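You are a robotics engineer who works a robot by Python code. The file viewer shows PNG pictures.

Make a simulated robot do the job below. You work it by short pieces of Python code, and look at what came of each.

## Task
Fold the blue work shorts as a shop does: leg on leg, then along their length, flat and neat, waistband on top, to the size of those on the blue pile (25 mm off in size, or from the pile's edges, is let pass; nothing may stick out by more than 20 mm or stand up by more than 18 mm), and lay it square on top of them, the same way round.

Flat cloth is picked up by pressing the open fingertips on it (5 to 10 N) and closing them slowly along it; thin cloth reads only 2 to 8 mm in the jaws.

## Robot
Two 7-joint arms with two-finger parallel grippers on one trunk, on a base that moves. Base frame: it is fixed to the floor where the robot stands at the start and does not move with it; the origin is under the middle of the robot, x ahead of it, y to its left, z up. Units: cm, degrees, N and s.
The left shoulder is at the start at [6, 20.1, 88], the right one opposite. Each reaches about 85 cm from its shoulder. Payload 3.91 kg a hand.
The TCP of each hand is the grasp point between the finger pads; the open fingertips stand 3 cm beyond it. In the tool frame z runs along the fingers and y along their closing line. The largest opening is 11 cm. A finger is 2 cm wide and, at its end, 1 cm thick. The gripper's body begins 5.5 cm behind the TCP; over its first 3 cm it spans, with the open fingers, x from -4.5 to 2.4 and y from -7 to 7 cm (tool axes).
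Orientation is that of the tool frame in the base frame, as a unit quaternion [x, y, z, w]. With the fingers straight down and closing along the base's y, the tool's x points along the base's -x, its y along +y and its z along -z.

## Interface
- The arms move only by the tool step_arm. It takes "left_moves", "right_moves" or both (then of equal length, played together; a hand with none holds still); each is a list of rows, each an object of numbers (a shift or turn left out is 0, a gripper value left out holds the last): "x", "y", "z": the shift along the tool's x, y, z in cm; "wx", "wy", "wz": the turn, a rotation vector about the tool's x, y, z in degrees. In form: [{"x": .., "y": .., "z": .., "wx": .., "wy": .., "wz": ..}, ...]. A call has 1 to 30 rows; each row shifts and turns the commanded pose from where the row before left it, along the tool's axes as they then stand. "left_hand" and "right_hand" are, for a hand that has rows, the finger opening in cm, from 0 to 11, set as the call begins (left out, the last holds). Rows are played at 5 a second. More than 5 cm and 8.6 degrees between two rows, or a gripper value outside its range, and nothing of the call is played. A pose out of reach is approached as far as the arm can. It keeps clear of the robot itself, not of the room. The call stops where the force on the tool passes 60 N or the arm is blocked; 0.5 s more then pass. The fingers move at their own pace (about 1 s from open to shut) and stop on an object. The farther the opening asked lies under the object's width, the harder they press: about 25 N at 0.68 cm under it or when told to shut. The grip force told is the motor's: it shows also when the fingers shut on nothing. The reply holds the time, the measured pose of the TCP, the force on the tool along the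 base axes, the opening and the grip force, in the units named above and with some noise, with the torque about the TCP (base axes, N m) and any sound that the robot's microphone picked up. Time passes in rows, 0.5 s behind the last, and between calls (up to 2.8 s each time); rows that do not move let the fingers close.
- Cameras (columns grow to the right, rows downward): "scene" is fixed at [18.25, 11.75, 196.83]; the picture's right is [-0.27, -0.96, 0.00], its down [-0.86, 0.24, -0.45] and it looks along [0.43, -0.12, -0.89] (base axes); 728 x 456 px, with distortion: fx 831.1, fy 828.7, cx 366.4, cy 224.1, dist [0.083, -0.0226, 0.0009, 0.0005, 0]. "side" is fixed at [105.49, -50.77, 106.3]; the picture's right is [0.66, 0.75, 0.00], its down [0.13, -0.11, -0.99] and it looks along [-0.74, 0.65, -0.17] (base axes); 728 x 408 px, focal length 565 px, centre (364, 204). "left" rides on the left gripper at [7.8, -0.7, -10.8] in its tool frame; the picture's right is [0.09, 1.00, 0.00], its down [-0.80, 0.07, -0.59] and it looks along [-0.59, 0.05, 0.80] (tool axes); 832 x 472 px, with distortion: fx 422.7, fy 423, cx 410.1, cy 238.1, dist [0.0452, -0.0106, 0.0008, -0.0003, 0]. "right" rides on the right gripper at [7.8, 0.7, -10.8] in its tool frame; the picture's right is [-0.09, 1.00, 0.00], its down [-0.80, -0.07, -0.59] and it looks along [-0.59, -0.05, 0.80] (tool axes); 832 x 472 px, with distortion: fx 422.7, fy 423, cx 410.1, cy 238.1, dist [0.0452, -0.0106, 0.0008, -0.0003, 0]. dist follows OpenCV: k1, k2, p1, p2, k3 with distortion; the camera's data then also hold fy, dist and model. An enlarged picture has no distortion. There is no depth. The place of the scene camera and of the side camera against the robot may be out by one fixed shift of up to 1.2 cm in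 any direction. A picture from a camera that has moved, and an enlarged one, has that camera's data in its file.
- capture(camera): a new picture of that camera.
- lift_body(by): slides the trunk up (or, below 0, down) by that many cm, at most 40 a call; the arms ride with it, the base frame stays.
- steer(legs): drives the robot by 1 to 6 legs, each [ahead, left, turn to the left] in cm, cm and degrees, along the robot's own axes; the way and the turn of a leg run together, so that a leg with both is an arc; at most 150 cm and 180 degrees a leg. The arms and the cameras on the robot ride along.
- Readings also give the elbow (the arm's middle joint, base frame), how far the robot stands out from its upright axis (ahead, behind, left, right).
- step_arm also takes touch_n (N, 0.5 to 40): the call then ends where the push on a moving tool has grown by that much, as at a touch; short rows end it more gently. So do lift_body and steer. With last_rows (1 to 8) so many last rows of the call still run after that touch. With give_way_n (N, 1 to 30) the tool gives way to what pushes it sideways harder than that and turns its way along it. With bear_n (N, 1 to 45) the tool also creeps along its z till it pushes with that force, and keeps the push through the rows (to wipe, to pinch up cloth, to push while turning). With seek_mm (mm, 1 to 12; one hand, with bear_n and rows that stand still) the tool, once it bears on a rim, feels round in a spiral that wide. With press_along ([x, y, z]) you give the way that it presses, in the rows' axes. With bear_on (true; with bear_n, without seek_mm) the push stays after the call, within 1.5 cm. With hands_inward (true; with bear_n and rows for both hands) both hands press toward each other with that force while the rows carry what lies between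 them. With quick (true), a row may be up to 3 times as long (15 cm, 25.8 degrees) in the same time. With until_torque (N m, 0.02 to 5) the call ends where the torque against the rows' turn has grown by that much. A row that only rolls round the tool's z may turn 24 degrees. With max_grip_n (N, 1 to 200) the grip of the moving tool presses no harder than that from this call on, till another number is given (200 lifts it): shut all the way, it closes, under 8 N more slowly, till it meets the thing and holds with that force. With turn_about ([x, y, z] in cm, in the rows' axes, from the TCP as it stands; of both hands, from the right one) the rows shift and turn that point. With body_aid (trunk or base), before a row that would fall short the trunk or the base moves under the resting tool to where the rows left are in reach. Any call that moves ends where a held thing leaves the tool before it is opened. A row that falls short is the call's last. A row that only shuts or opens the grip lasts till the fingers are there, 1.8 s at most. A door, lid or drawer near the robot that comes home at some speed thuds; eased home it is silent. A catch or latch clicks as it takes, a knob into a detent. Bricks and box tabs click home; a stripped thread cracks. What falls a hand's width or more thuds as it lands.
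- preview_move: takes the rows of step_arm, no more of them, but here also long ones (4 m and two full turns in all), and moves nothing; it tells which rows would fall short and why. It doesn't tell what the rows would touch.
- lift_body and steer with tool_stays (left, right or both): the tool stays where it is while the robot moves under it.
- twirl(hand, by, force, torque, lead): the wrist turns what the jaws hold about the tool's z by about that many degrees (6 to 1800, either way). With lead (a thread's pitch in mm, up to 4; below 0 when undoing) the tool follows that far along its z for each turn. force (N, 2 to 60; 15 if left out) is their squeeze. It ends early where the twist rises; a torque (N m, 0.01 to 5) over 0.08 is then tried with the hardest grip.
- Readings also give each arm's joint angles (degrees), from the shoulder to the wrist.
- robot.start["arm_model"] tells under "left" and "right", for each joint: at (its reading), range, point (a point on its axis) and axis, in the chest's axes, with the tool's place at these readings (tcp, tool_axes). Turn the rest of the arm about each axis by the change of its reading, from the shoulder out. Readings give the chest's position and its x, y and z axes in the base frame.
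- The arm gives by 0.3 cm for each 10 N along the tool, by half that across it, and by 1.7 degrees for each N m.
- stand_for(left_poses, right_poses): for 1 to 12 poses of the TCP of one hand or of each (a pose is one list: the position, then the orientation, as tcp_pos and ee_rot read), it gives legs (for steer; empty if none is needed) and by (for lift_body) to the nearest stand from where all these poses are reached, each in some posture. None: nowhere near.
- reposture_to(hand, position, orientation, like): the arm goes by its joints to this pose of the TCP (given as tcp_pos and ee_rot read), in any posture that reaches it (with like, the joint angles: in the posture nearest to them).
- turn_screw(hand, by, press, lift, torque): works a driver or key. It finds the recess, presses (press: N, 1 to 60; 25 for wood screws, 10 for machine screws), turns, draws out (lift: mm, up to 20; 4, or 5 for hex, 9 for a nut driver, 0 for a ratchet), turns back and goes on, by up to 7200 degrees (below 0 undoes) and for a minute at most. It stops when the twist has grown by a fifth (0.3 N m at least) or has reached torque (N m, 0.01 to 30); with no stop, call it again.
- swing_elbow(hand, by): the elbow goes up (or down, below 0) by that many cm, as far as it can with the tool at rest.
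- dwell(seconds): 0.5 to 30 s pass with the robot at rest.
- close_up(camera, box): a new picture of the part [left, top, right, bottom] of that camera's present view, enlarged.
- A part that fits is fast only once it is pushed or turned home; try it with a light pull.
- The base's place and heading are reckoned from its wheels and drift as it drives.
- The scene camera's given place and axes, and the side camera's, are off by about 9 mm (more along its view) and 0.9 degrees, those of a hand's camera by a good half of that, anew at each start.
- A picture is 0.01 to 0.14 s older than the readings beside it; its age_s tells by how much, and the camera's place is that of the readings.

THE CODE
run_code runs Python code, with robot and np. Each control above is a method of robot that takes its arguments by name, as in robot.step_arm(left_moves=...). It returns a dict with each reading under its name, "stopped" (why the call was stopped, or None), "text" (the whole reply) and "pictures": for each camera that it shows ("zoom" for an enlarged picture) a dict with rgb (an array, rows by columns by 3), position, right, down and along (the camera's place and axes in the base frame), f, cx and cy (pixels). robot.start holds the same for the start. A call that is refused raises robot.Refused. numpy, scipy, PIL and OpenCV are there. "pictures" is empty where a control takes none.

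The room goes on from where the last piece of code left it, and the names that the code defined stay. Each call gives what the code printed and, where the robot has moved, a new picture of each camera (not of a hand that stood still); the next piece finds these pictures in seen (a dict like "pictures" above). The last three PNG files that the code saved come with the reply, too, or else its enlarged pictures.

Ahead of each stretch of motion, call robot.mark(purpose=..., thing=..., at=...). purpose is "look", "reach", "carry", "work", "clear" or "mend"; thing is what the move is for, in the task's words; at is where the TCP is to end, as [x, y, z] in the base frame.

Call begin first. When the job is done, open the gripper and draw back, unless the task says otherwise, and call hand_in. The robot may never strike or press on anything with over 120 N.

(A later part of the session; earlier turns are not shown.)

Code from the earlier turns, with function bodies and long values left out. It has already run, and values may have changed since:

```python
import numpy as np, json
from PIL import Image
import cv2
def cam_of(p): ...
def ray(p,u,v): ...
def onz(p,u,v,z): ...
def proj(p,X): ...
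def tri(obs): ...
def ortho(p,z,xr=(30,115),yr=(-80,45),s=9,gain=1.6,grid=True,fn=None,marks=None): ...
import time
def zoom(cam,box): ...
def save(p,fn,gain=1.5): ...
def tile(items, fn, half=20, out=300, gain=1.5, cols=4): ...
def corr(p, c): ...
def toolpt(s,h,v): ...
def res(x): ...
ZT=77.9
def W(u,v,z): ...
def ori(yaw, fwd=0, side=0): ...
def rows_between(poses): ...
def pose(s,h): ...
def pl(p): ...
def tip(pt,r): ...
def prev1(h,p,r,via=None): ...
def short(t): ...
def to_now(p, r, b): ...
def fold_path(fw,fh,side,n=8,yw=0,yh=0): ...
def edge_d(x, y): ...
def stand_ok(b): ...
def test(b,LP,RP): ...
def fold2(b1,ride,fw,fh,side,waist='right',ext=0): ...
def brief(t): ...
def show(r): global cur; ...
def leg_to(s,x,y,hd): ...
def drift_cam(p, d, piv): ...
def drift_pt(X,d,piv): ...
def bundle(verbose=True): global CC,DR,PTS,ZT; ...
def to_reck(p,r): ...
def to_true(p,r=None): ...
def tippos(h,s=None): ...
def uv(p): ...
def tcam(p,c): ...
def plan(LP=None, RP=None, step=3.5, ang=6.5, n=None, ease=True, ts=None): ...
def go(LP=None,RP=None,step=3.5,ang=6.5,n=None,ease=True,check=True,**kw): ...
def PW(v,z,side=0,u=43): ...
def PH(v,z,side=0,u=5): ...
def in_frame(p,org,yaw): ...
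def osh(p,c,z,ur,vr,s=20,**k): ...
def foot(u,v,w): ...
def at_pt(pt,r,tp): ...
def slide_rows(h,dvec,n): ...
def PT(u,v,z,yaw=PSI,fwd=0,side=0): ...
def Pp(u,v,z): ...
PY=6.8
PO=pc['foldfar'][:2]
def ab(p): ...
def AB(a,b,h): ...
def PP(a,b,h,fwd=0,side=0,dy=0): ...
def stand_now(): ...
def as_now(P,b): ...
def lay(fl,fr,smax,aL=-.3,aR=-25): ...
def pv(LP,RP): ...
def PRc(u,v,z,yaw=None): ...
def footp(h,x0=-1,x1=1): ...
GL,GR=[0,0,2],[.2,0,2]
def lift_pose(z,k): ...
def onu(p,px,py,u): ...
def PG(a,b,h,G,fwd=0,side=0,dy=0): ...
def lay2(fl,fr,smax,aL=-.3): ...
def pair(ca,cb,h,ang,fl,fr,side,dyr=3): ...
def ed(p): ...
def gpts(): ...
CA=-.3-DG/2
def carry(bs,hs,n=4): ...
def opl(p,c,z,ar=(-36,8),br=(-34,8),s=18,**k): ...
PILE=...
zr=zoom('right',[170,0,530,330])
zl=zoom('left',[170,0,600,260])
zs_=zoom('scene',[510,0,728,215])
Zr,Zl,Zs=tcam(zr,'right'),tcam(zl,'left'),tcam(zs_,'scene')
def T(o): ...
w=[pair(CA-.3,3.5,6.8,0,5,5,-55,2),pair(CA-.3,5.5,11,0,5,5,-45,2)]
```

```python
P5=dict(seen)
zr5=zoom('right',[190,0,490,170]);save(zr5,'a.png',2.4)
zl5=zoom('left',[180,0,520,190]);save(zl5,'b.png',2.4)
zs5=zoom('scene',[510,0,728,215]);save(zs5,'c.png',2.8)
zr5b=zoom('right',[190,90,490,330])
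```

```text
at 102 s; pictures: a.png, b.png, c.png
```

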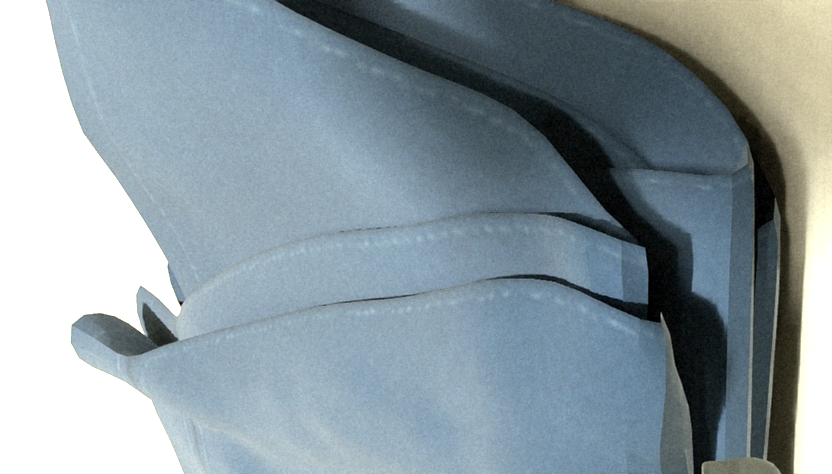

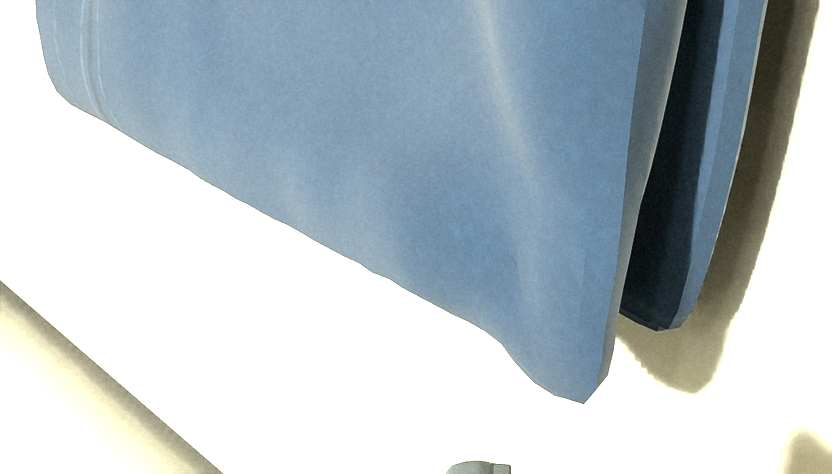

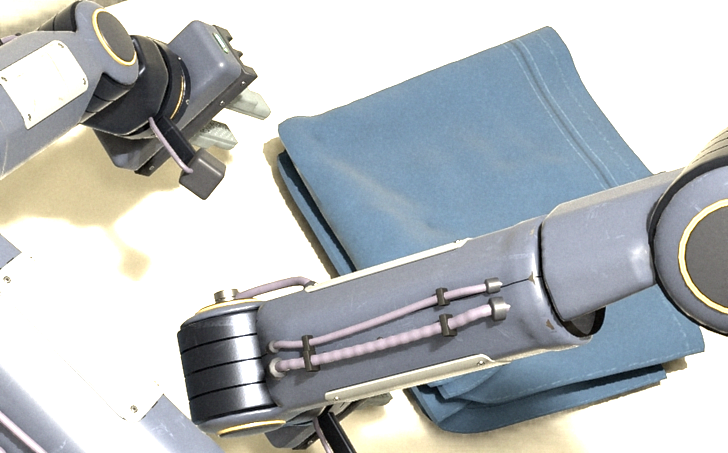

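```python
Zr,Zl,Zs=tcam(zr5,'right'),tcam(zl5,'left'),tcam(zs5,'scene')
print('fold far',T([(Zs,280,123),(Zl,586,402)]))
print('far edge kink',T([(Zs,313,116),(Zl,503,343)]))
print('band seam far',T([(Zs,514,39),(Zl,103,120)]))
print('waist far',T([(Zs,549,27),(Zl,58,93)]))
print('low leg fold corner',T([(Zs,444,399),(Zr,624,242)]),T([(Zs,436,391),(Zr,646,247)]))
print('pile near corner',T([(Zs,441,420),(Zr,740,172)]))
print('pile far corner',T([(Zs,277,162),(Zl,683,326)]))
print('waist top-leg corner with the earlier view',T([(tcam(zr,'right'),250,207),(Zr,76,322)]))
print('waist low-leg corner',T([(tcam(zr,'right'),291,186),(Zr,139,288)]))
print('hem kink',T([(tcam(zr,'right'),241,100),(Zr,83,133)]))
print('hem corner',[ab(onz(Zs,705,350,ZT+z)).round(1) for z in (2.8,3.5,4.5)])
```

```text
fold far (array([ 2.12, -0.79,  4.12]), [0.05, 0.05])
far edge kink (array([ 1.61, -3.45,  4.4 ]), [0.1, 0.1])
band seam far (array([  1.44, -21.66,   5.59]), [0.02, 0.02])
waist far (array([  1.49, -24.98,   5.55]), [0.01, 0.01])
low leg fold corner (array([-25.68,  -0.28,   4.6 ]), [0.02, 0.02]) (array([-24.74,  -0.71,   3.5 ]), [0.34, 0.34])
pile near corner (array([-25.33,  -1.42,  -0.  ]), [0.05, 0.05])
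pile far corner (array([0.3 , 0.04, 1.85]), [0.21, 0.21])
waist top-leg corner with the earlier view (array([-16.9 , -24.65,   6.27]), [0.05, 0.05])
waist low-leg corner (array([-16.67, -25.8 ,   3.37]), [0.04, 0.04])
hem kink (array([-23.76, -20.78,   5.49]), [0.13, 0.13])
hem corner [array([-28.7, -21.6,   2.8]), array([-29. , -21.2,   3.5]), array([-29.4, -20.5,   4.5])]
at 102 s; pictures: none, as the robot has not moved
```

```python
from scipy.ndimage import gaussian_filter, uniform_filter
def mosaic(cam,box,nx,ny):
    out=[];x0,y0,x1,y1=box
    for i in range(nx):
        for j in range(ny):
            b=[int(x0+(x1-x0)*i/nx-4),int(y0+(y1-y0)*j/ny-4),int(x0+(x1-x0)*(i+1)/nx+4),int(y0+(y1-y0)*(j+1)/ny+4)]
            Wd,Hh={'scene':(728,456)}.get(cam,(832,472));b=[max(0,b[0]),max(0,b[1]),min(Wd,b[2]),min(Hh,b[3])]
            out.append(in_frame(tcam(zoom(cam,b),cam),PO,PY))
    return out
AR,BR,SC=(-32,5),(-29,3),16
def warp(ms,z):
    H=int((AR[1]-AR[0])*SC);Wd=int((BR[1]-BR[0])*SC)
    A,B=np.meshgrid(AR[1]-(np.arange(H)+.5)/SC,BR[1]-(np.arange(Wd)+.5)/SC,indexing='ij')
    acc=np.zeros((H,Wd),'f4');w=np.zeros((H,Wd),'f4')
    for p in ms:
        if 'g' not in p:
            im=p['rgb'].astype('f4');g=cv2.GaussianBlur(im.mean(2),(0,0),1.0);p['g']=(g/np.maximum(cv2.GaussianBlur(g,(0,0),9),3)-1).astype('f4')
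            p['m']=((cv2.GaussianBlur(im[...,2],(0,0),2)>1.18*cv2.GaussianBlur(im[...,0],(0,0),2)+1)).astype('f4')
        Q=np.stack([A-p['position'][0],B-p['position'][1],np.full_like(A,ZT+z-p['position'][2])],-1);c=np.maximum(Q@p['along'],.5)
        u=((Q@p['right'])/c*p['f']+p['cx']).astype('f4');v=((Q@p['down'])/c*p['f']+p['cy']).astype('f4')
        m=cv2.remap(p['m'],u,v,cv2.INTER_NEAREST);acc+=cv2.remap(p['g'],u,v,cv2.INTER_LINEAR)*m;w+=m
    return np.clip(acc/np.maximum(w,1),-.04,.04),w>0
def sweep(m1,m2,zs=np.arange(1.5,8.01,.05),win=.55):
    sc=[]
    for z in zs:
        a,ma=warp(m1,z);b,mb=warp(m2,z);m=(ma&mb).astype('f4')
        G=lambda x,s:cv2.GaussianBlur(x,(0,0),s)
        a=(G(a,.8)-G(a,4))*m;b=(G(b,.8)-G(b,4))*m;s=win*SC
        sc.append(np.where(G(m,s)>.6,G(a*b,s)/np.sqrt(G(a*a,s)*G(b*b,s)+1e-12),0))
    sc=np.array(sc);return zs[sc.argmax(0)],sc.max(0)
def hshow(Hm,Cf,fn,thr=.3):
    im=cv2.applyColorMap(np.clip((Hm-2)/5*255,0,255).astype('u1'),cv2.COLORMAP_JET)[...,::-1].copy();im[Cf<thr]=40
    im=cv2.resize(im,None,fx=1.6,fy=1.6,interpolation=cv2.INTER_NEAREST)
    for a in np.arange(-30,3,2):
        for b in np.arange(-26,1,2):
            i,j=int((AR[1]-a)*SC),int((BR[1]-b)*SC)
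            if Cf[i,j]>thr: cv2.putText(im,'%.1f'%Hm[i,j],(int(j*1.6)-13,int(i*1.6)+4),0,.42,(0,0,0),1,cv2.LINE_AA)
    pts=np.stack([(BR[1]-PILE[:,1])*SC*1.6,(AR[1]-PILE[:,0])*SC*1.6],1).astype('i4');cv2.polylines(im,[pts],True,(255,255,255),1)
    Image.fromarray(im).save(fn)
t=time.time()
mS=mosaic('scene',[520,5,728,210],2,3);mL=mosaic('left',[190,0,500,170],2,2);mR=mosaic('right',[200,0,480,320],2,3)
H1,C1=sweep(mS,mL);H2,C2=sweep(mS,mR);hshow(H1,C1,'a.png');hshow(H2,C2,'b.png');print(time.time()-t)
```

```text
26.650677919387817
at 102 s; pictures: a.png, b.png
```

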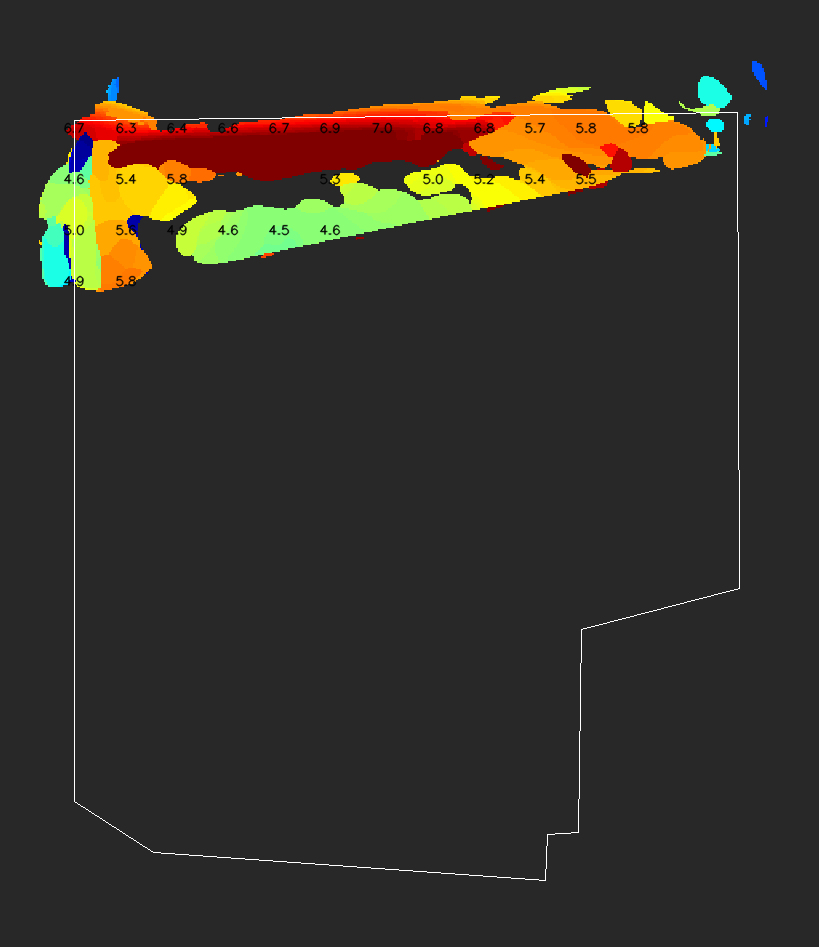

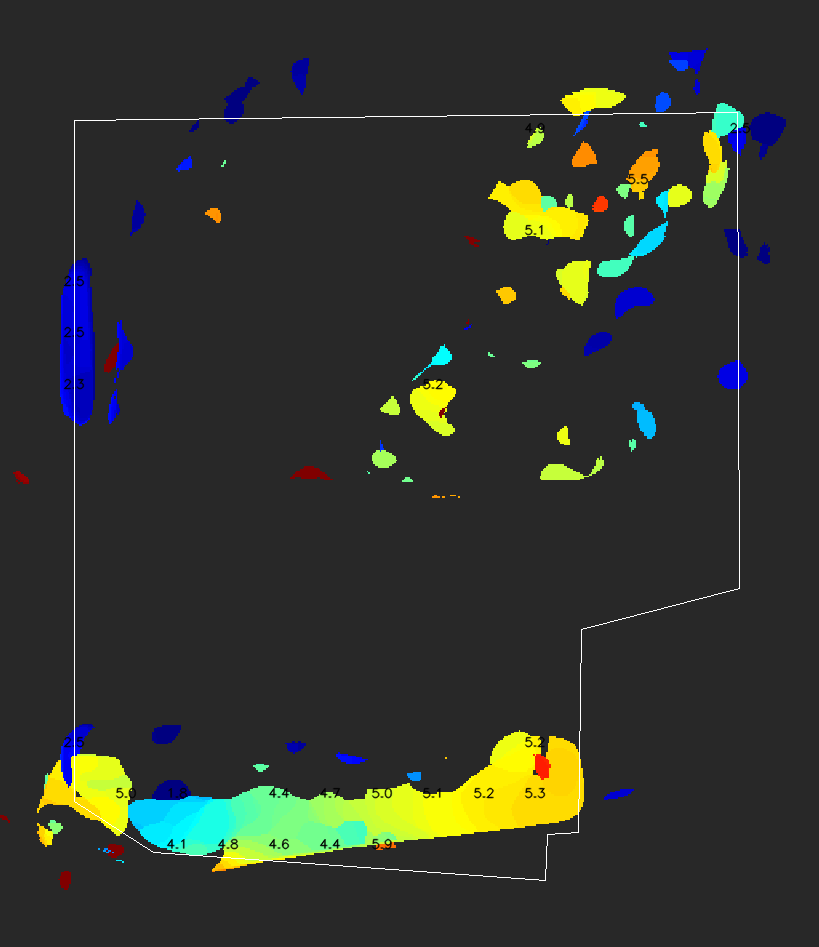

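```python
robot.mark(purpose='reach',thing='raised waistband end of the folded blue work shorts',at=[float(t) for t in PP(-17,-24,6)[0]])
r=go(None,[PP(-29,-3,16,9,-25),PP(-33,-17,18,16,0)],step=2.5,ang=5.5)
opl(zoom('scene',[480,0,728,230]),'scene',4.8,gain=2.4,fn='a.png',marks=[PILE])
opl(seen['right'],'right',4.8,gain=2.2,fn='b.png',marks=[PILE])
```

```text
t 104.8 stopped None base [30.35, -30.08, -25.6] chest [30.7, -30.11, 110.85]
  left tcp [94.01, -30.14, 90.34] tip [ 94.52 -32.21  88.23] F [-0.2, 1.1, -0.3] gap 2.4 0.0 j [52.3, 55.3, 43.1, 89.6, -14.8, 27.1, 11.8]
  right tcp [64.06, -57.85, 98.75] tip [ 64.9  -57.76  95.87] F [-0.2, 0.0, 0.3] gap 2.35 0.1 j [8.3, 28.2, 29.0, 119.8, -52.5, 36.0, 25.4]
   ["right joints allow a turn about the tool's z of: [250.0, -210.0]"]
at 105 s; pictures: scene, right, side, a.png, b.png
```

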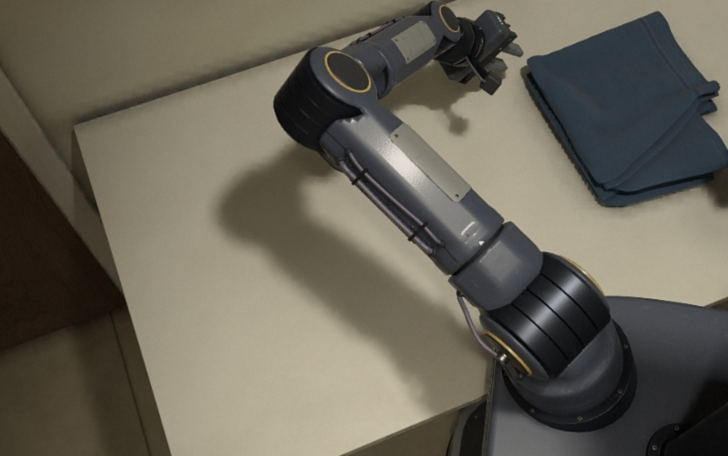

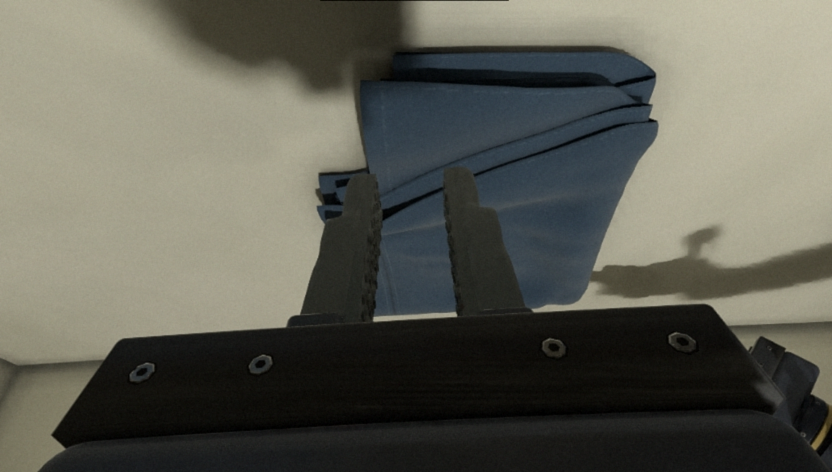

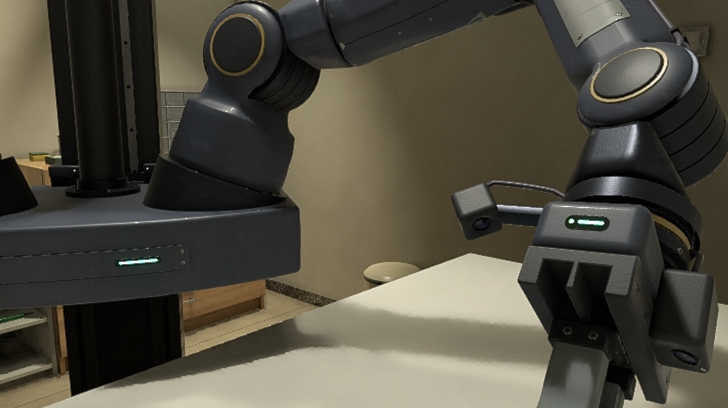

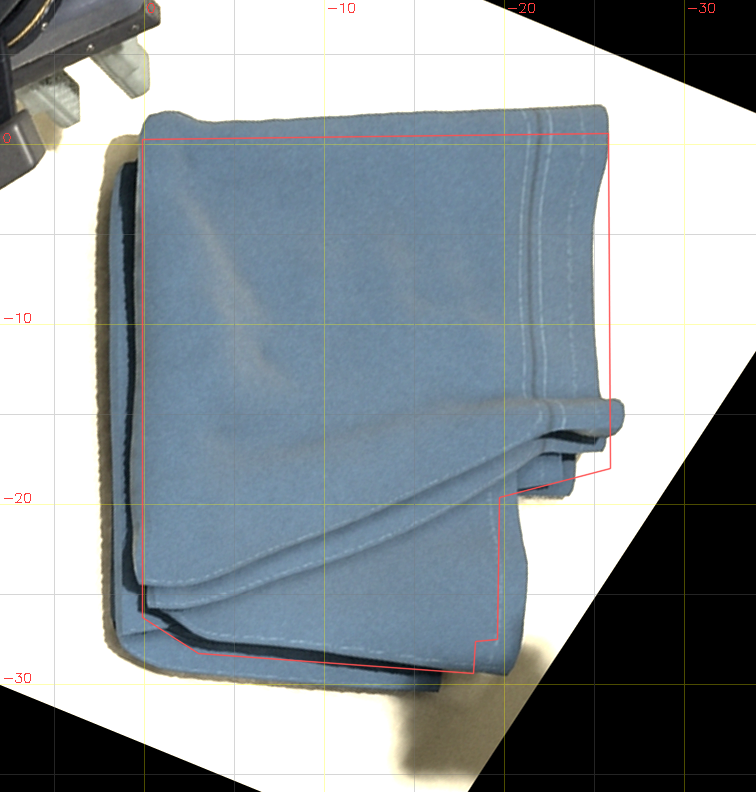

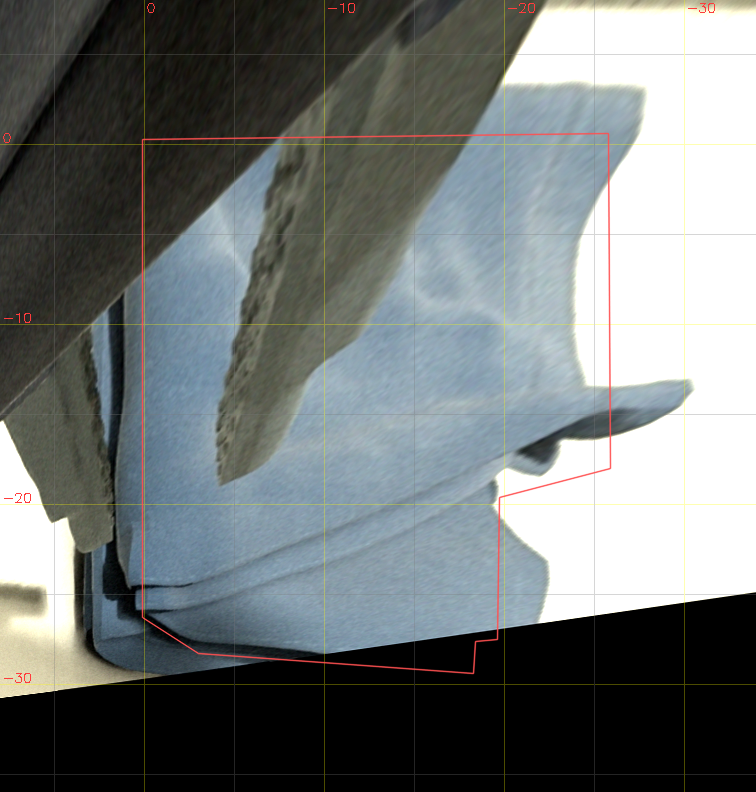

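```python
P6=dict(seen)
mS6=mosaic('scene',[520,5,728,210],2,3);mR6=mosaic('right',[305,45,665,320],3,3)
H3,C3=sweep(mS6,mR6,zs=np.arange(2,7.51,.05));hshow(H3,C3,'a.png',thr=.25)
zr6=zoom('right',[300,40,680,255]);save(zr6,'b.png',2.4)
zs6=zoom('scene',[640,60,728,190]);save(zs6,'c.png',2.8)
```

```text
at 105 s; pictures: a.png, b.png, c.png
```

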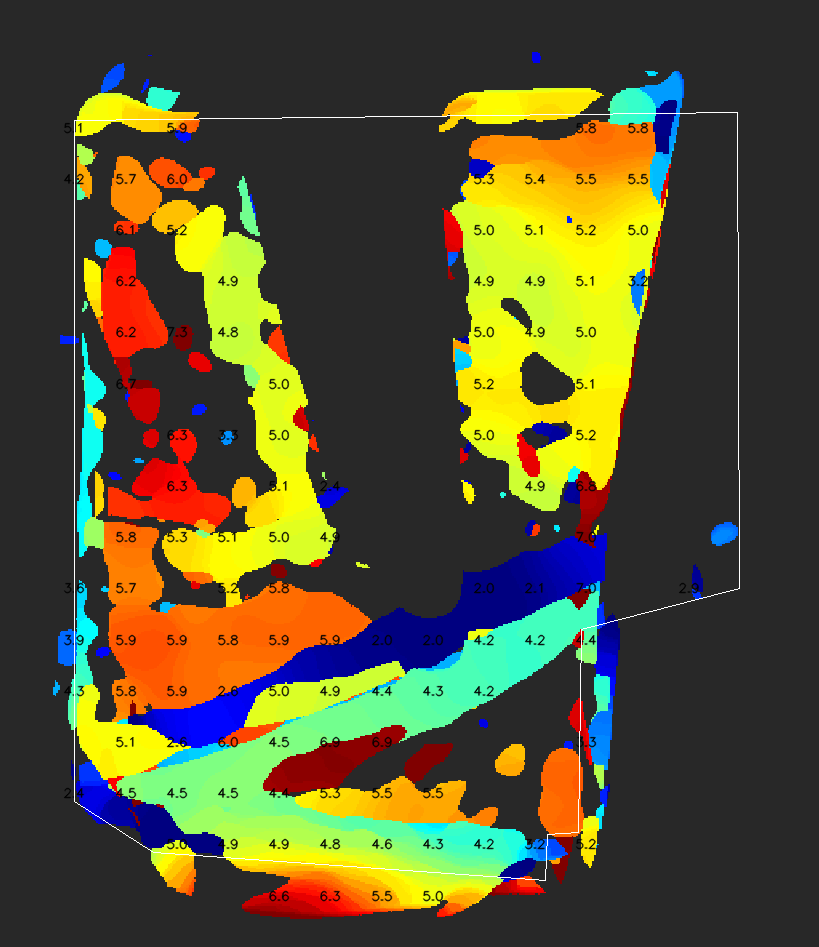

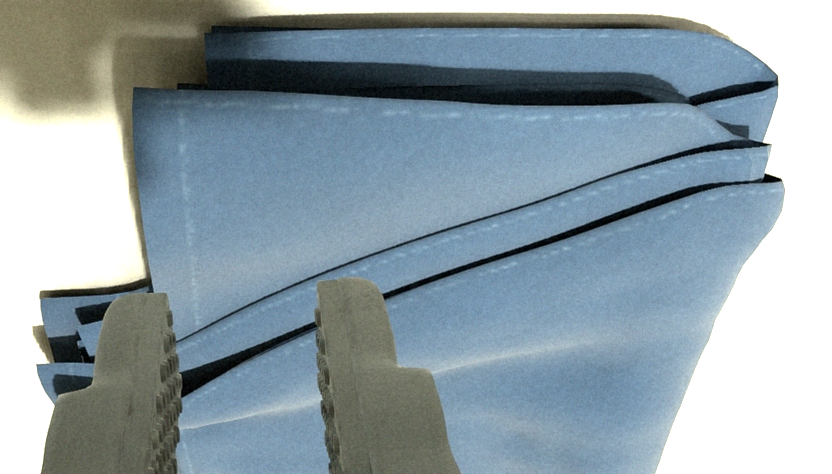

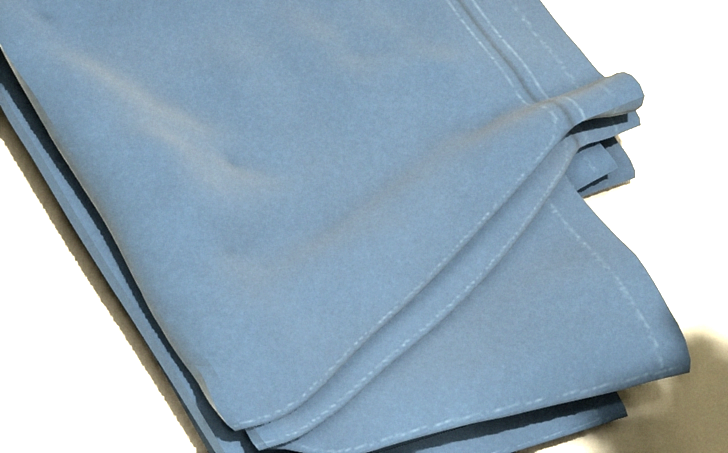

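```python
Zr6,Zs6=tcam(zr6,'right'),tcam(zs6,'scene');Zr5=tcam(zr5,'right')
print('end low corner',T([(Zs6,641,106),(Zr6,38,364)]),T([(Zs6,641,106),(Zr5,88,315)]),T([(Zs6,641,106),(Zr6,38,364),(Zr5,88,315)]))
print('end top',T([(Zs6,628,73),(Zr5,71,343)]),T([(Zs6,638,84),(Zr5,72,330)]))
print('band seam at side',T([(Zs6,568,131),(Zr5,130,357)]))
print('hem corner',T([(Zs6,690,373),(Zr6,134,87)]))
print('pile hem2',T([(Zs6,625,418),(Zr6,205,33)]))
print('pile waist near',T([(Zs6,635,177),(Zr6,40,292)]))
print('top leg fold corner',T([(Zs6,238,430),(Zr6,765,182)]),'low leg',T([(Zs6,262,448),(Zr6,750,146)]))
print('pile fold near',T([(tcam(zs5,'scene'),441,420),(Zr6,776,84)]),T([(Zr5,740,172),(Zr6,776,84)]))
zw=zoom('right',[300,160,400,230]);save(zw,'a.png',3)
zw2=zoom('scene',[690,70,728,120]);save(zw2,'b.png',3)
```

```text
end low corner (array([-15.55, -27.13,   2.69]), [0.46, 0.46]) (array([-16.57, -25.63,   5.49]), [0.0, 0.0]) (array([-16.59, -26.25,   4.61]), [0.4, 1.04, 0.73])
end top (array([-15.55, -25.49,   6.45]), [0.37, 0.37]) (array([-15.99, -25.75,   6.17]), [0.23, 0.23])
band seam at side (array([-16.84, -21.2 ,   6.22]), [0.01, 0.01])
hem corner (array([-29.69, -20.16,   4.76]), [0.05, 0.05])
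pile hem2 (array([-29.51, -18.1 ,   1.79]), [0.01, 0.01])
pile waist near (array([-17.78, -26.53,   0.41]), [0.2, 0.2])
top leg fold corner (array([-24.23,  -0.19,   4.35]), [0.12, 0.12]) low leg (array([-25.32,  -0.91,   3.91]), [0.07, 0.07])
pile fold near (array([-26.48,  -0.12,   2.63]), [0.08, 0.08]) (array([-26.23,   0.23,   2.04]), [0.05, 0.05])
at 105 s; pictures: a.png, b.png
```

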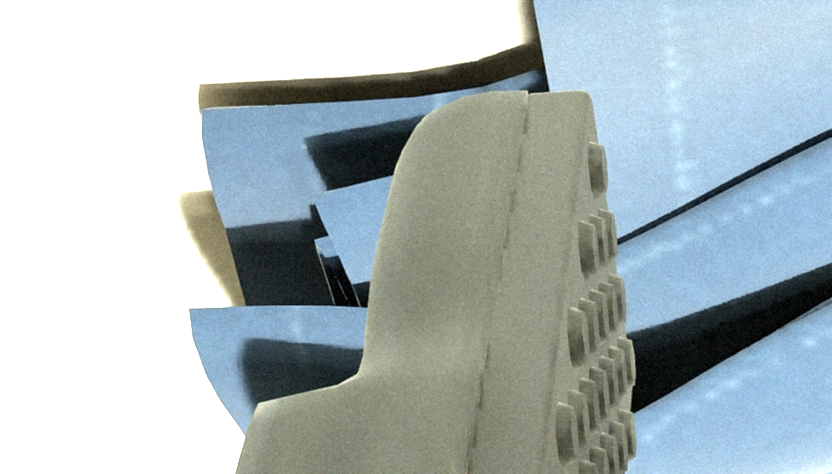

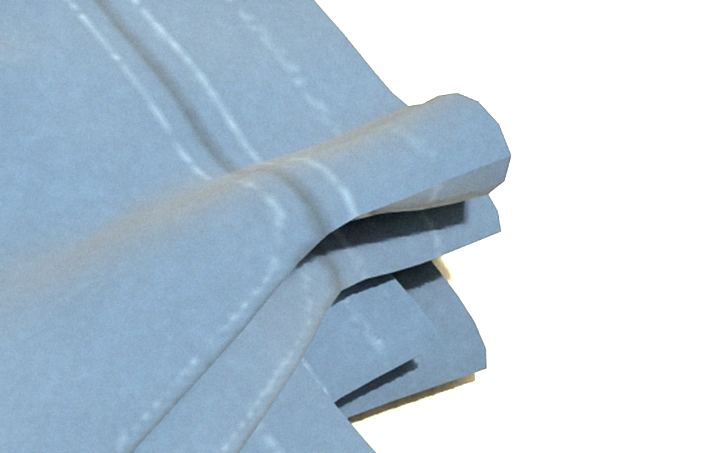

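```python
robot.mark(purpose='work',thing='press the waistband end of the folded blue work shorts flat',at=[float(t) for t in PP(-16,-23.6,3.4)[0]])
r=go(None,[PP(-17.5,-23.2,11,3,0),PP(-15.3,-23.6,7.2,0,0)],step=2.8,right_hand=1.5)
r=go(None,[PP(-16,-23.6,4.0,0,0)],step=.8,touch_n=6)
r=robot.step_arm(right_moves=[dict(z=0)]*7,bear_n=7);show(r);print(ab(tippos('right')))
```

```text
t 107.2 stopped None base [30.35, -30.08, -25.6] chest [30.77, -30.12, 110.87]
  left tcp [94.03, -30.14, 90.34] tip [ 94.54 -32.21  88.23] F [-0.3, 0.7, -0.1] gap 2.4 0.1 j [52.3, 55.2, 43.2, 89.7, -14.8, 27.0, 11.8]
  right tcp [83.27, -62.11, 88.01] tip [ 83.26 -62.09  85.01] F [0.1, 0.2, 0.0] gap 1.45 0.0 j [-0.8, 71.8, 25.7, 57.5, -48.8, 66.8, 3.8]
   ["right joints allow a turn about the tool's z of: [210.0, -180.0]"]
t 109.2 stopped None base [30.35, -30.08, -25.6] chest [30.77, -30.11, 110.87]
  left tcp [94.04, -30.14, 90.32] tip [ 94.55 -32.21  88.21] F [-0.2, 1.1, 0.0] gap 2.4 0.1 j [52.3, 55.2, 43.2, 89.7, -14.8, 27.0, 11.8]
  right tcp [82.58, -62.23, 84.85] tip [ 82.56 -62.24  81.85] F [0.1, 0.6, 0.9] gap 1.45 0.3 j [0.0, 73.9, 23.9, 59.0, -49.9, 63.1, 4.8]
   ["right joints allow a turn about the tool's z of: [210.0, -180.0]"]
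t 111.0 stopped None base [30.35, -30.08, -25.6] chest [30.75, -30.1, 110.88]
  left tcp [94.04, -30.14, 90.31] tip [ 94.55 -32.21  88.2 ] F [-0.2, 1.0, 0.0] gap 2.4 0.1 j [52.3, 55.3, 43.1, 89.6, -14.8, 27.1, 11.8]
  right tcp [82.61, -62.24, 84.06] tip [ 82.6  -62.24  81.06] F [-0.1, 1.0, 4.0] gap 1.47 0.1 j [0.1, 74.8, 23.6, 58.6, -50.0, 62.4, 4.7]
   ["right joints allow a turn about the tool's z of: [210.0, -180.0]"]
[-15.99 -23.57   3.19]
at 111 s; pictures: scene, right, side
```

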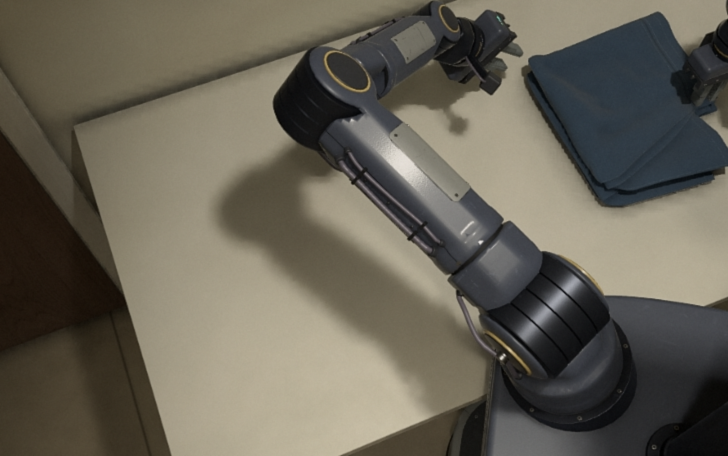

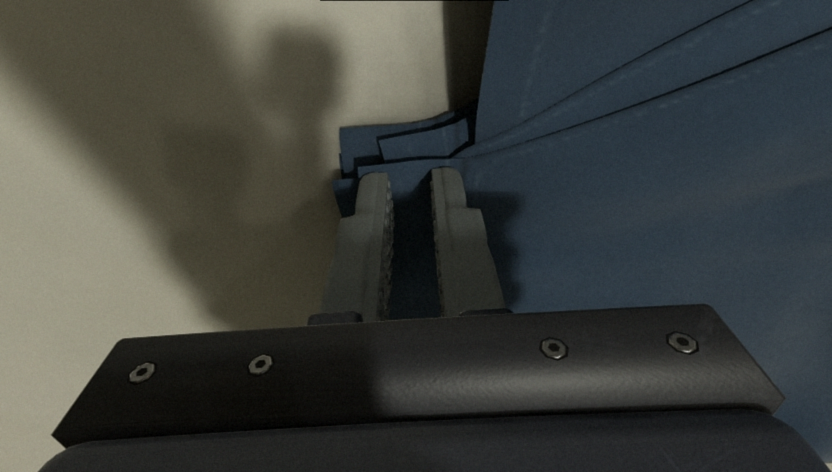

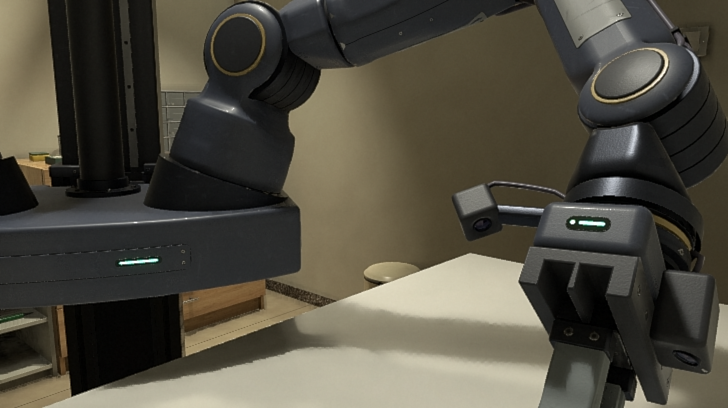

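```python
r=robot.step_arm(right_moves=[dict(z=0)]*5,bear_n=9);show(r);print(ab(tippos('right')))
r=go(None,[PP(-16.3,-23.6,7,0,0),PP(-25,-19,11,12,0)],step=2)
zr7=zoom('right',[250,0,600,200]);save(zr7,'a.png',2.6)
zs7=zoom('scene',[670,60,728,130]);save(zs7,'b.png',3)
```

```text
t 112.4 stopped None base [30.35, -30.08, -25.6] chest [30.72, -30.08, 110.88]
  left tcp [94.03, -30.14, 90.32] tip [ 94.54 -32.21  88.21] F [-0.2, 0.9, -0.1] gap 2.4 0.1 j [52.2, 55.3, 43.1, 89.6, -14.8, 27.1, 11.8]
  right tcp [82.62, -62.22, 83.83] tip [ 82.61 -62.22  80.83] F [-0.1, 0.5, 8.6] gap 1.47 0.1 j [0.2, 75.1, 23.6, 58.5, -50.0, 62.1, 4.7]
   ["right joints allow a turn about the tool's z of: [210.0, -180.0]"]
[-15.97 -23.55   2.96]
t 114.5 stopped None base [30.35, -30.08, -25.6] chest [30.72, -30.11, 110.86]
  left tcp [94.04, -30.16, 90.33] tip [ 94.55 -32.23  88.22] F [-0.3, 0.9, 0.3] gap 2.4 0.0 j [52.2, 55.3, 43.1, 89.6, -14.8, 27.1, 11.8]
  right tcp [72.36, -58.9, 91.45] tip [ 72.98 -58.83  88.52] F [0.2, 0.0, 0.0] gap 1.45 0.1 j [3.5, 48.6, 22.7, 100.7, -56.3, 39.3, 23.5]
   ["right joints allow a turn about the tool's z of: [240.0, -200.0]"]
at 115 s; pictures: scene, right, side, a.png, b.png
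```

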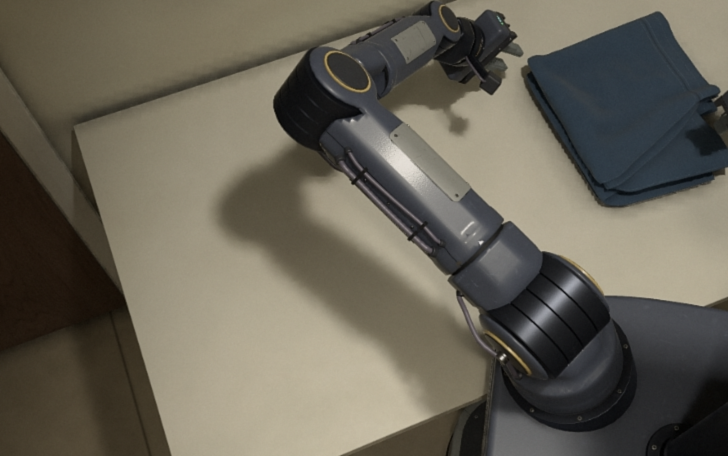

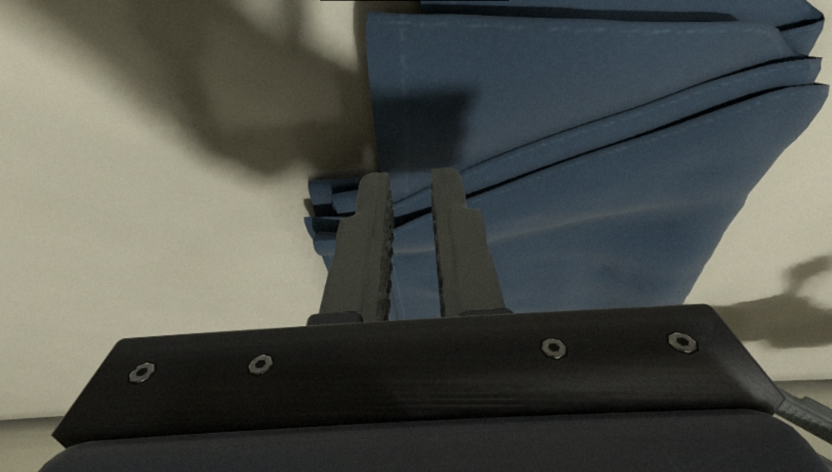

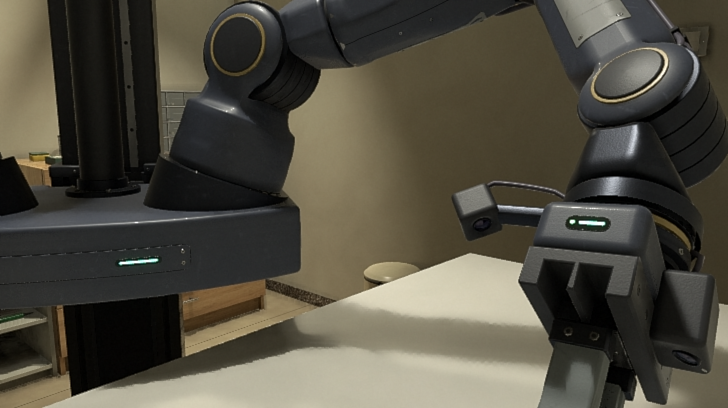

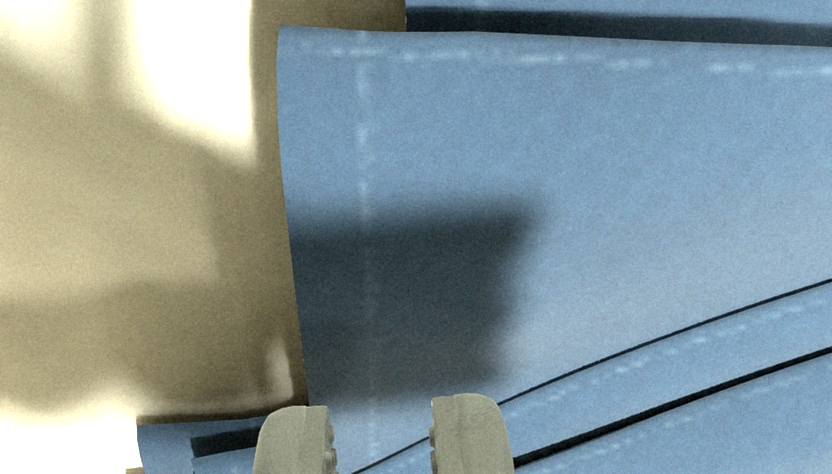

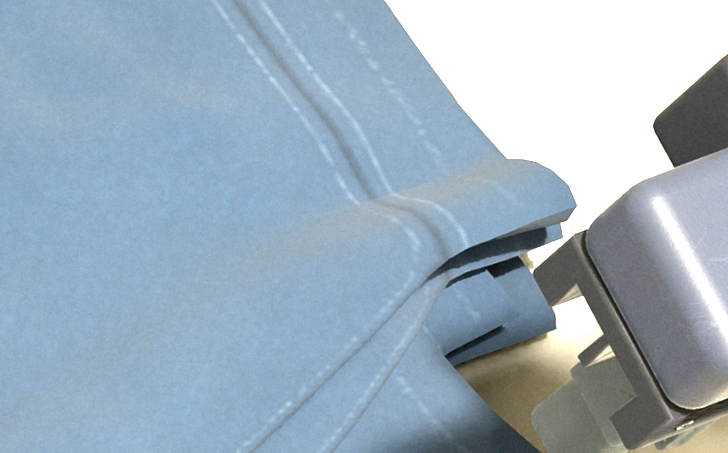

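```python
P7=dict(seen)
zw7=zoom('right',[290,170,410,290]);save(zw7,'a.png',3)
Zs7=tcam(zs7,'scene');R7=tcam(seen['right'],'right')
print('end corner',T([(Zs7,566,219),(R7,305,217.5)]),T([(Zs7,576,205),(R7,305,222)]))
mS7=mosaic('scene',[520,5,728,210],2,3);mR7=mosaic('right',[295,0,832,320],4,3)
H4,C4=sweep(mS7,mR7,zs=np.arange(3,7.51,.05));hshow(H4,C4,'b.png',thr=.25)
H5,C5=sweep(mS7,mR,zs=np.arange(3,7.51,.05),win=.8)
H6,C6=sweep(mR6,mR7,zs=np.arange(3,7.51,.05));hshow(H6,C6,'c.png',thr=.25)
```

```text
end corner (array([-16.1 , -26.87,   2.72]), [0.3, 0.3]) (array([-16.14, -26.84,   3.28]), [0.39, 0.39])
at 115 s; pictures: a.png, b.png, c.png
```

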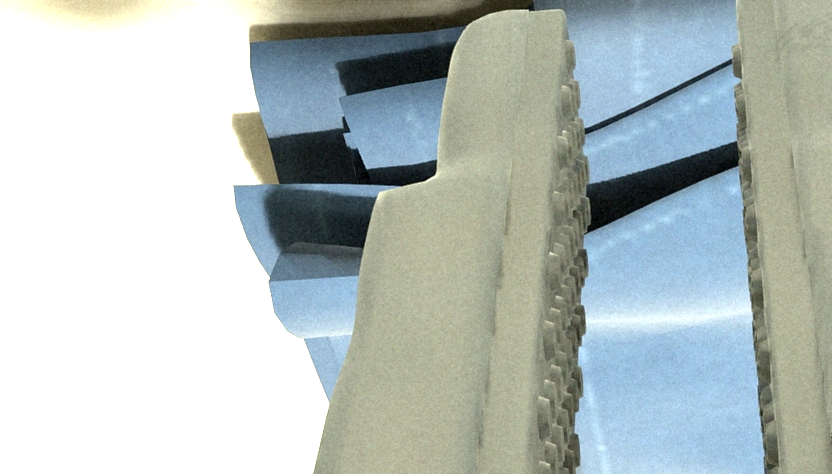

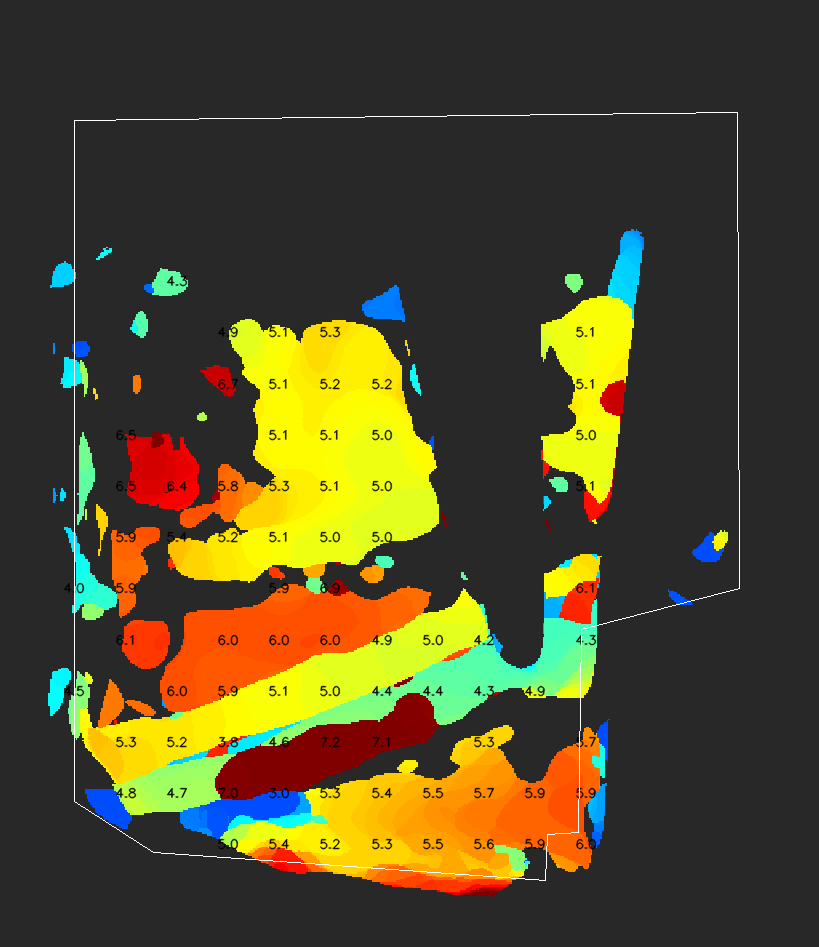

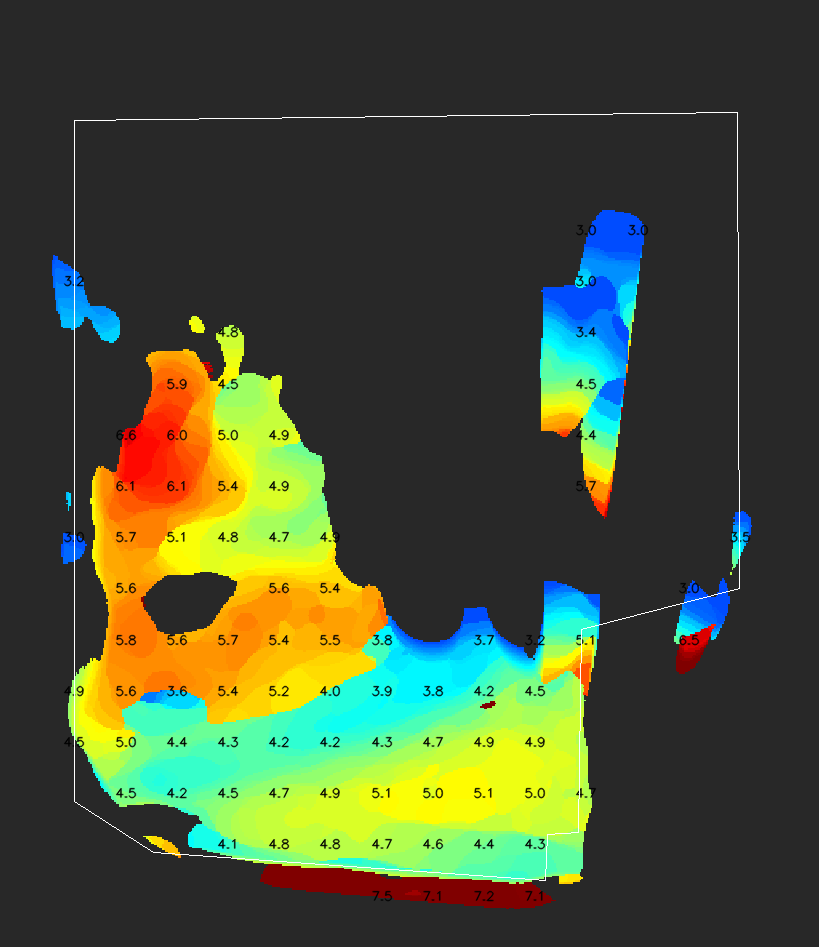

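```python
Zw7=tcam(zw7,'right')
print('waist end',T([(Zs7,576,205),(Zw7,270,280)]),T([(Zs7,566,219),(Zw7,290,243)]),T([(Zs7,520,160),(Zw7,290,335)]))
robot.mark(purpose='work',thing='press the fold of the blue work shorts flat',at=[float(t) for t in PP(-9.5,-1.8,4,dy=-90)[0]])
LP=[PP(-4,2.5,12.5,2,-22,-45),PP(-9.5,-1.9,8,0,0,-90)]
r=go(LP,None,step=2.5,ang=7,left_hand=5)
if r:
    r=go([PP(-9.5,-1.9,4.5,0,0,-90)],None,step=.9,touch_n=8)
    r=robot.step_arm(left_moves=[dict(z=0)]*8,bear_n=11);show(r);print(ab(tippos('left')))
```

```text
waist end (array([-16.96, -25.61,   5.46]), [0.09, 0.09]) (array([-17.06, -25.41,   4.91]), [0.2, 0.2]) (array([-14.7 , -25.86,   4.57]), [0.05, 0.05])
t 118.4 stopped None base [30.35, -30.08, -25.6] chest [30.73, -30.19, 110.9]
  left tcp [86.44, -39.98, 88.93] tip [ 86.44 -39.98  85.93] F [0.0, -0.1, -0.2] gap 4.99 0.1 j [13.8, 58.4, 30.4, 82.8, -55.6, 59.8, -17.3]
  right tcp [72.38, -58.97, 91.44] tip [ 73.   -58.89  88.51] F [0.1, -0.2, 0.2] gap 1.45 0.1 j [3.5, 48.7, 22.8, 100.5, -56.2, 39.5, 23.3]
   ["left joints allow a turn about the tool's z of: [160.0, -260.0]"]
t 120.3 stopped None base [30.35, -30.08, -25.6] chest [30.71, -30.19, 110.8]
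  left tcp [86.5, -39.98, 85.41] tip [ 86.49 -39.98  82.41] F [0.1, 0.0, 1.9] gap 4.99 0.1 j [14.5, 62.3, 29.2, 82.0, -58.4, 57.0, -16.1]
  right tcp [72.37, -58.97, 91.45] tip [ 72.99 -58.89  88.52] F [0.1, -0.2, 0.2] gap 1.45 0.0 j [3.5, 48.6, 22.9, 100.5, -56.1, 39.6, 23.2]
   ["left joints allow a turn about the tool's z of: [160.0, -260.0]"]
t 122.2 stopped None base [30.35, -30.08, -25.6] chest [30.69, -30.19, 110.81]
  left tcp [86.54, -40.0, 84.14] tip [ 86.54 -40.    81.14] F [-0.4, 0.0, 6.2] gap 4.96 0.0 j [14.5, 63.7, 28.4, 81.5, -59.0, 55.7, -15.9]
  right tcp [72.36, -58.97, 91.45] tip [ 72.98 -58.89  88.52] F [0.2, -0.1, 0.0] gap 1.45 0.0 j [3.5, 48.6, 22.9, 100.5, -56.1, 39.6, 23.2]
   ["left joints allow a turn about the tool's z of: [160.0, -260.0]"]
[-9.45 -1.96  3.27]
at 122 s; pictures: scene, left, side
```

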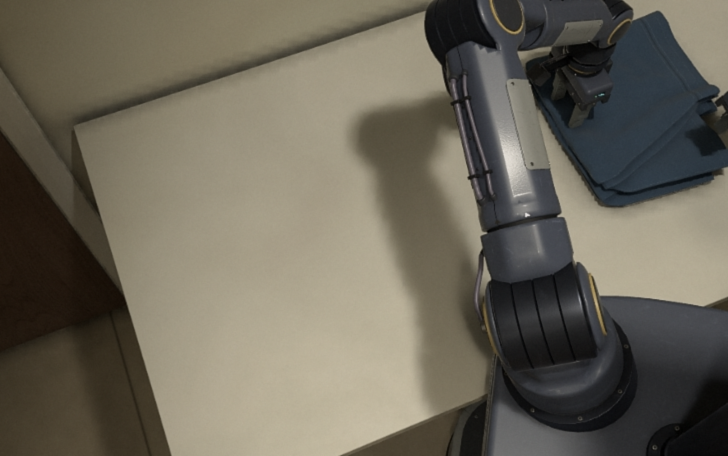

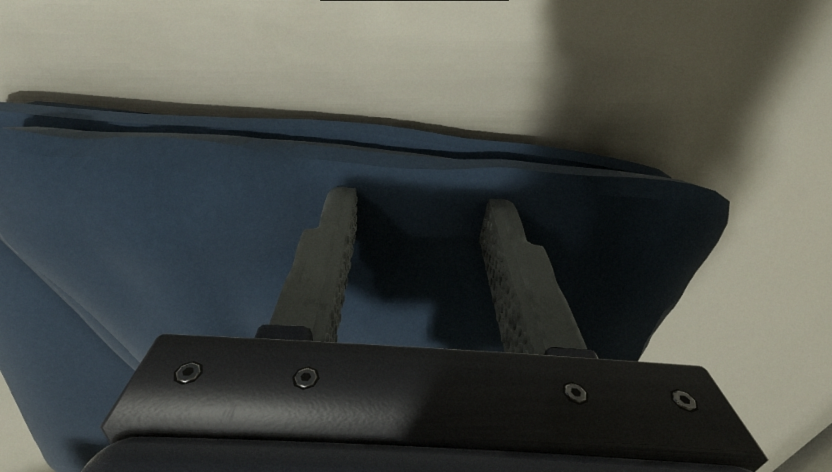

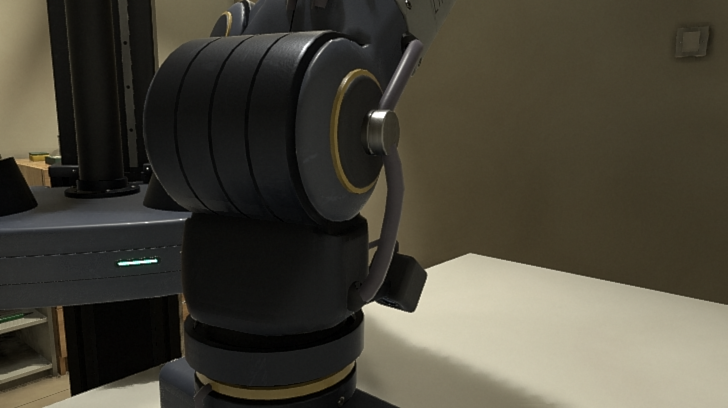

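```python
robot.mark(purpose='clear',thing='folded blue work shorts on the blue pile',at=[float(t) for t in PP(-13,12,17,14,0,-90)[0]])
r=go([PP(-9.6,-1.7,8,0,0,-90),PP(-13,12,17,14,0,-90)],None,step=2.5,left_hand=11)
```

```text
t 124.8 stopped None base [30.35, -30.08, -25.6] chest [30.69, -30.12, 110.76]
  left tcp [81.25, -25.8, 97.55] tip [ 81.35 -26.52  94.64] F [0.0, 0.1, 0.0] gap 10.98 0.0 j [46.7, 29.7, 45.8, 110.8, -41.0, 46.1, -36.9]
  right tcp [72.4, -58.94, 91.44] tip [ 73.01 -58.86  88.5 ] F [0.2, -0.2, 0.3] gap 1.45 0.1 j [3.6, 48.6, 23.0, 100.4, -56.0, 39.7, 23.1]
   ["left joints allow a turn about the tool's z of: [150.0, -300.0]"]
at 125 s; pictures: scene, left, side
```

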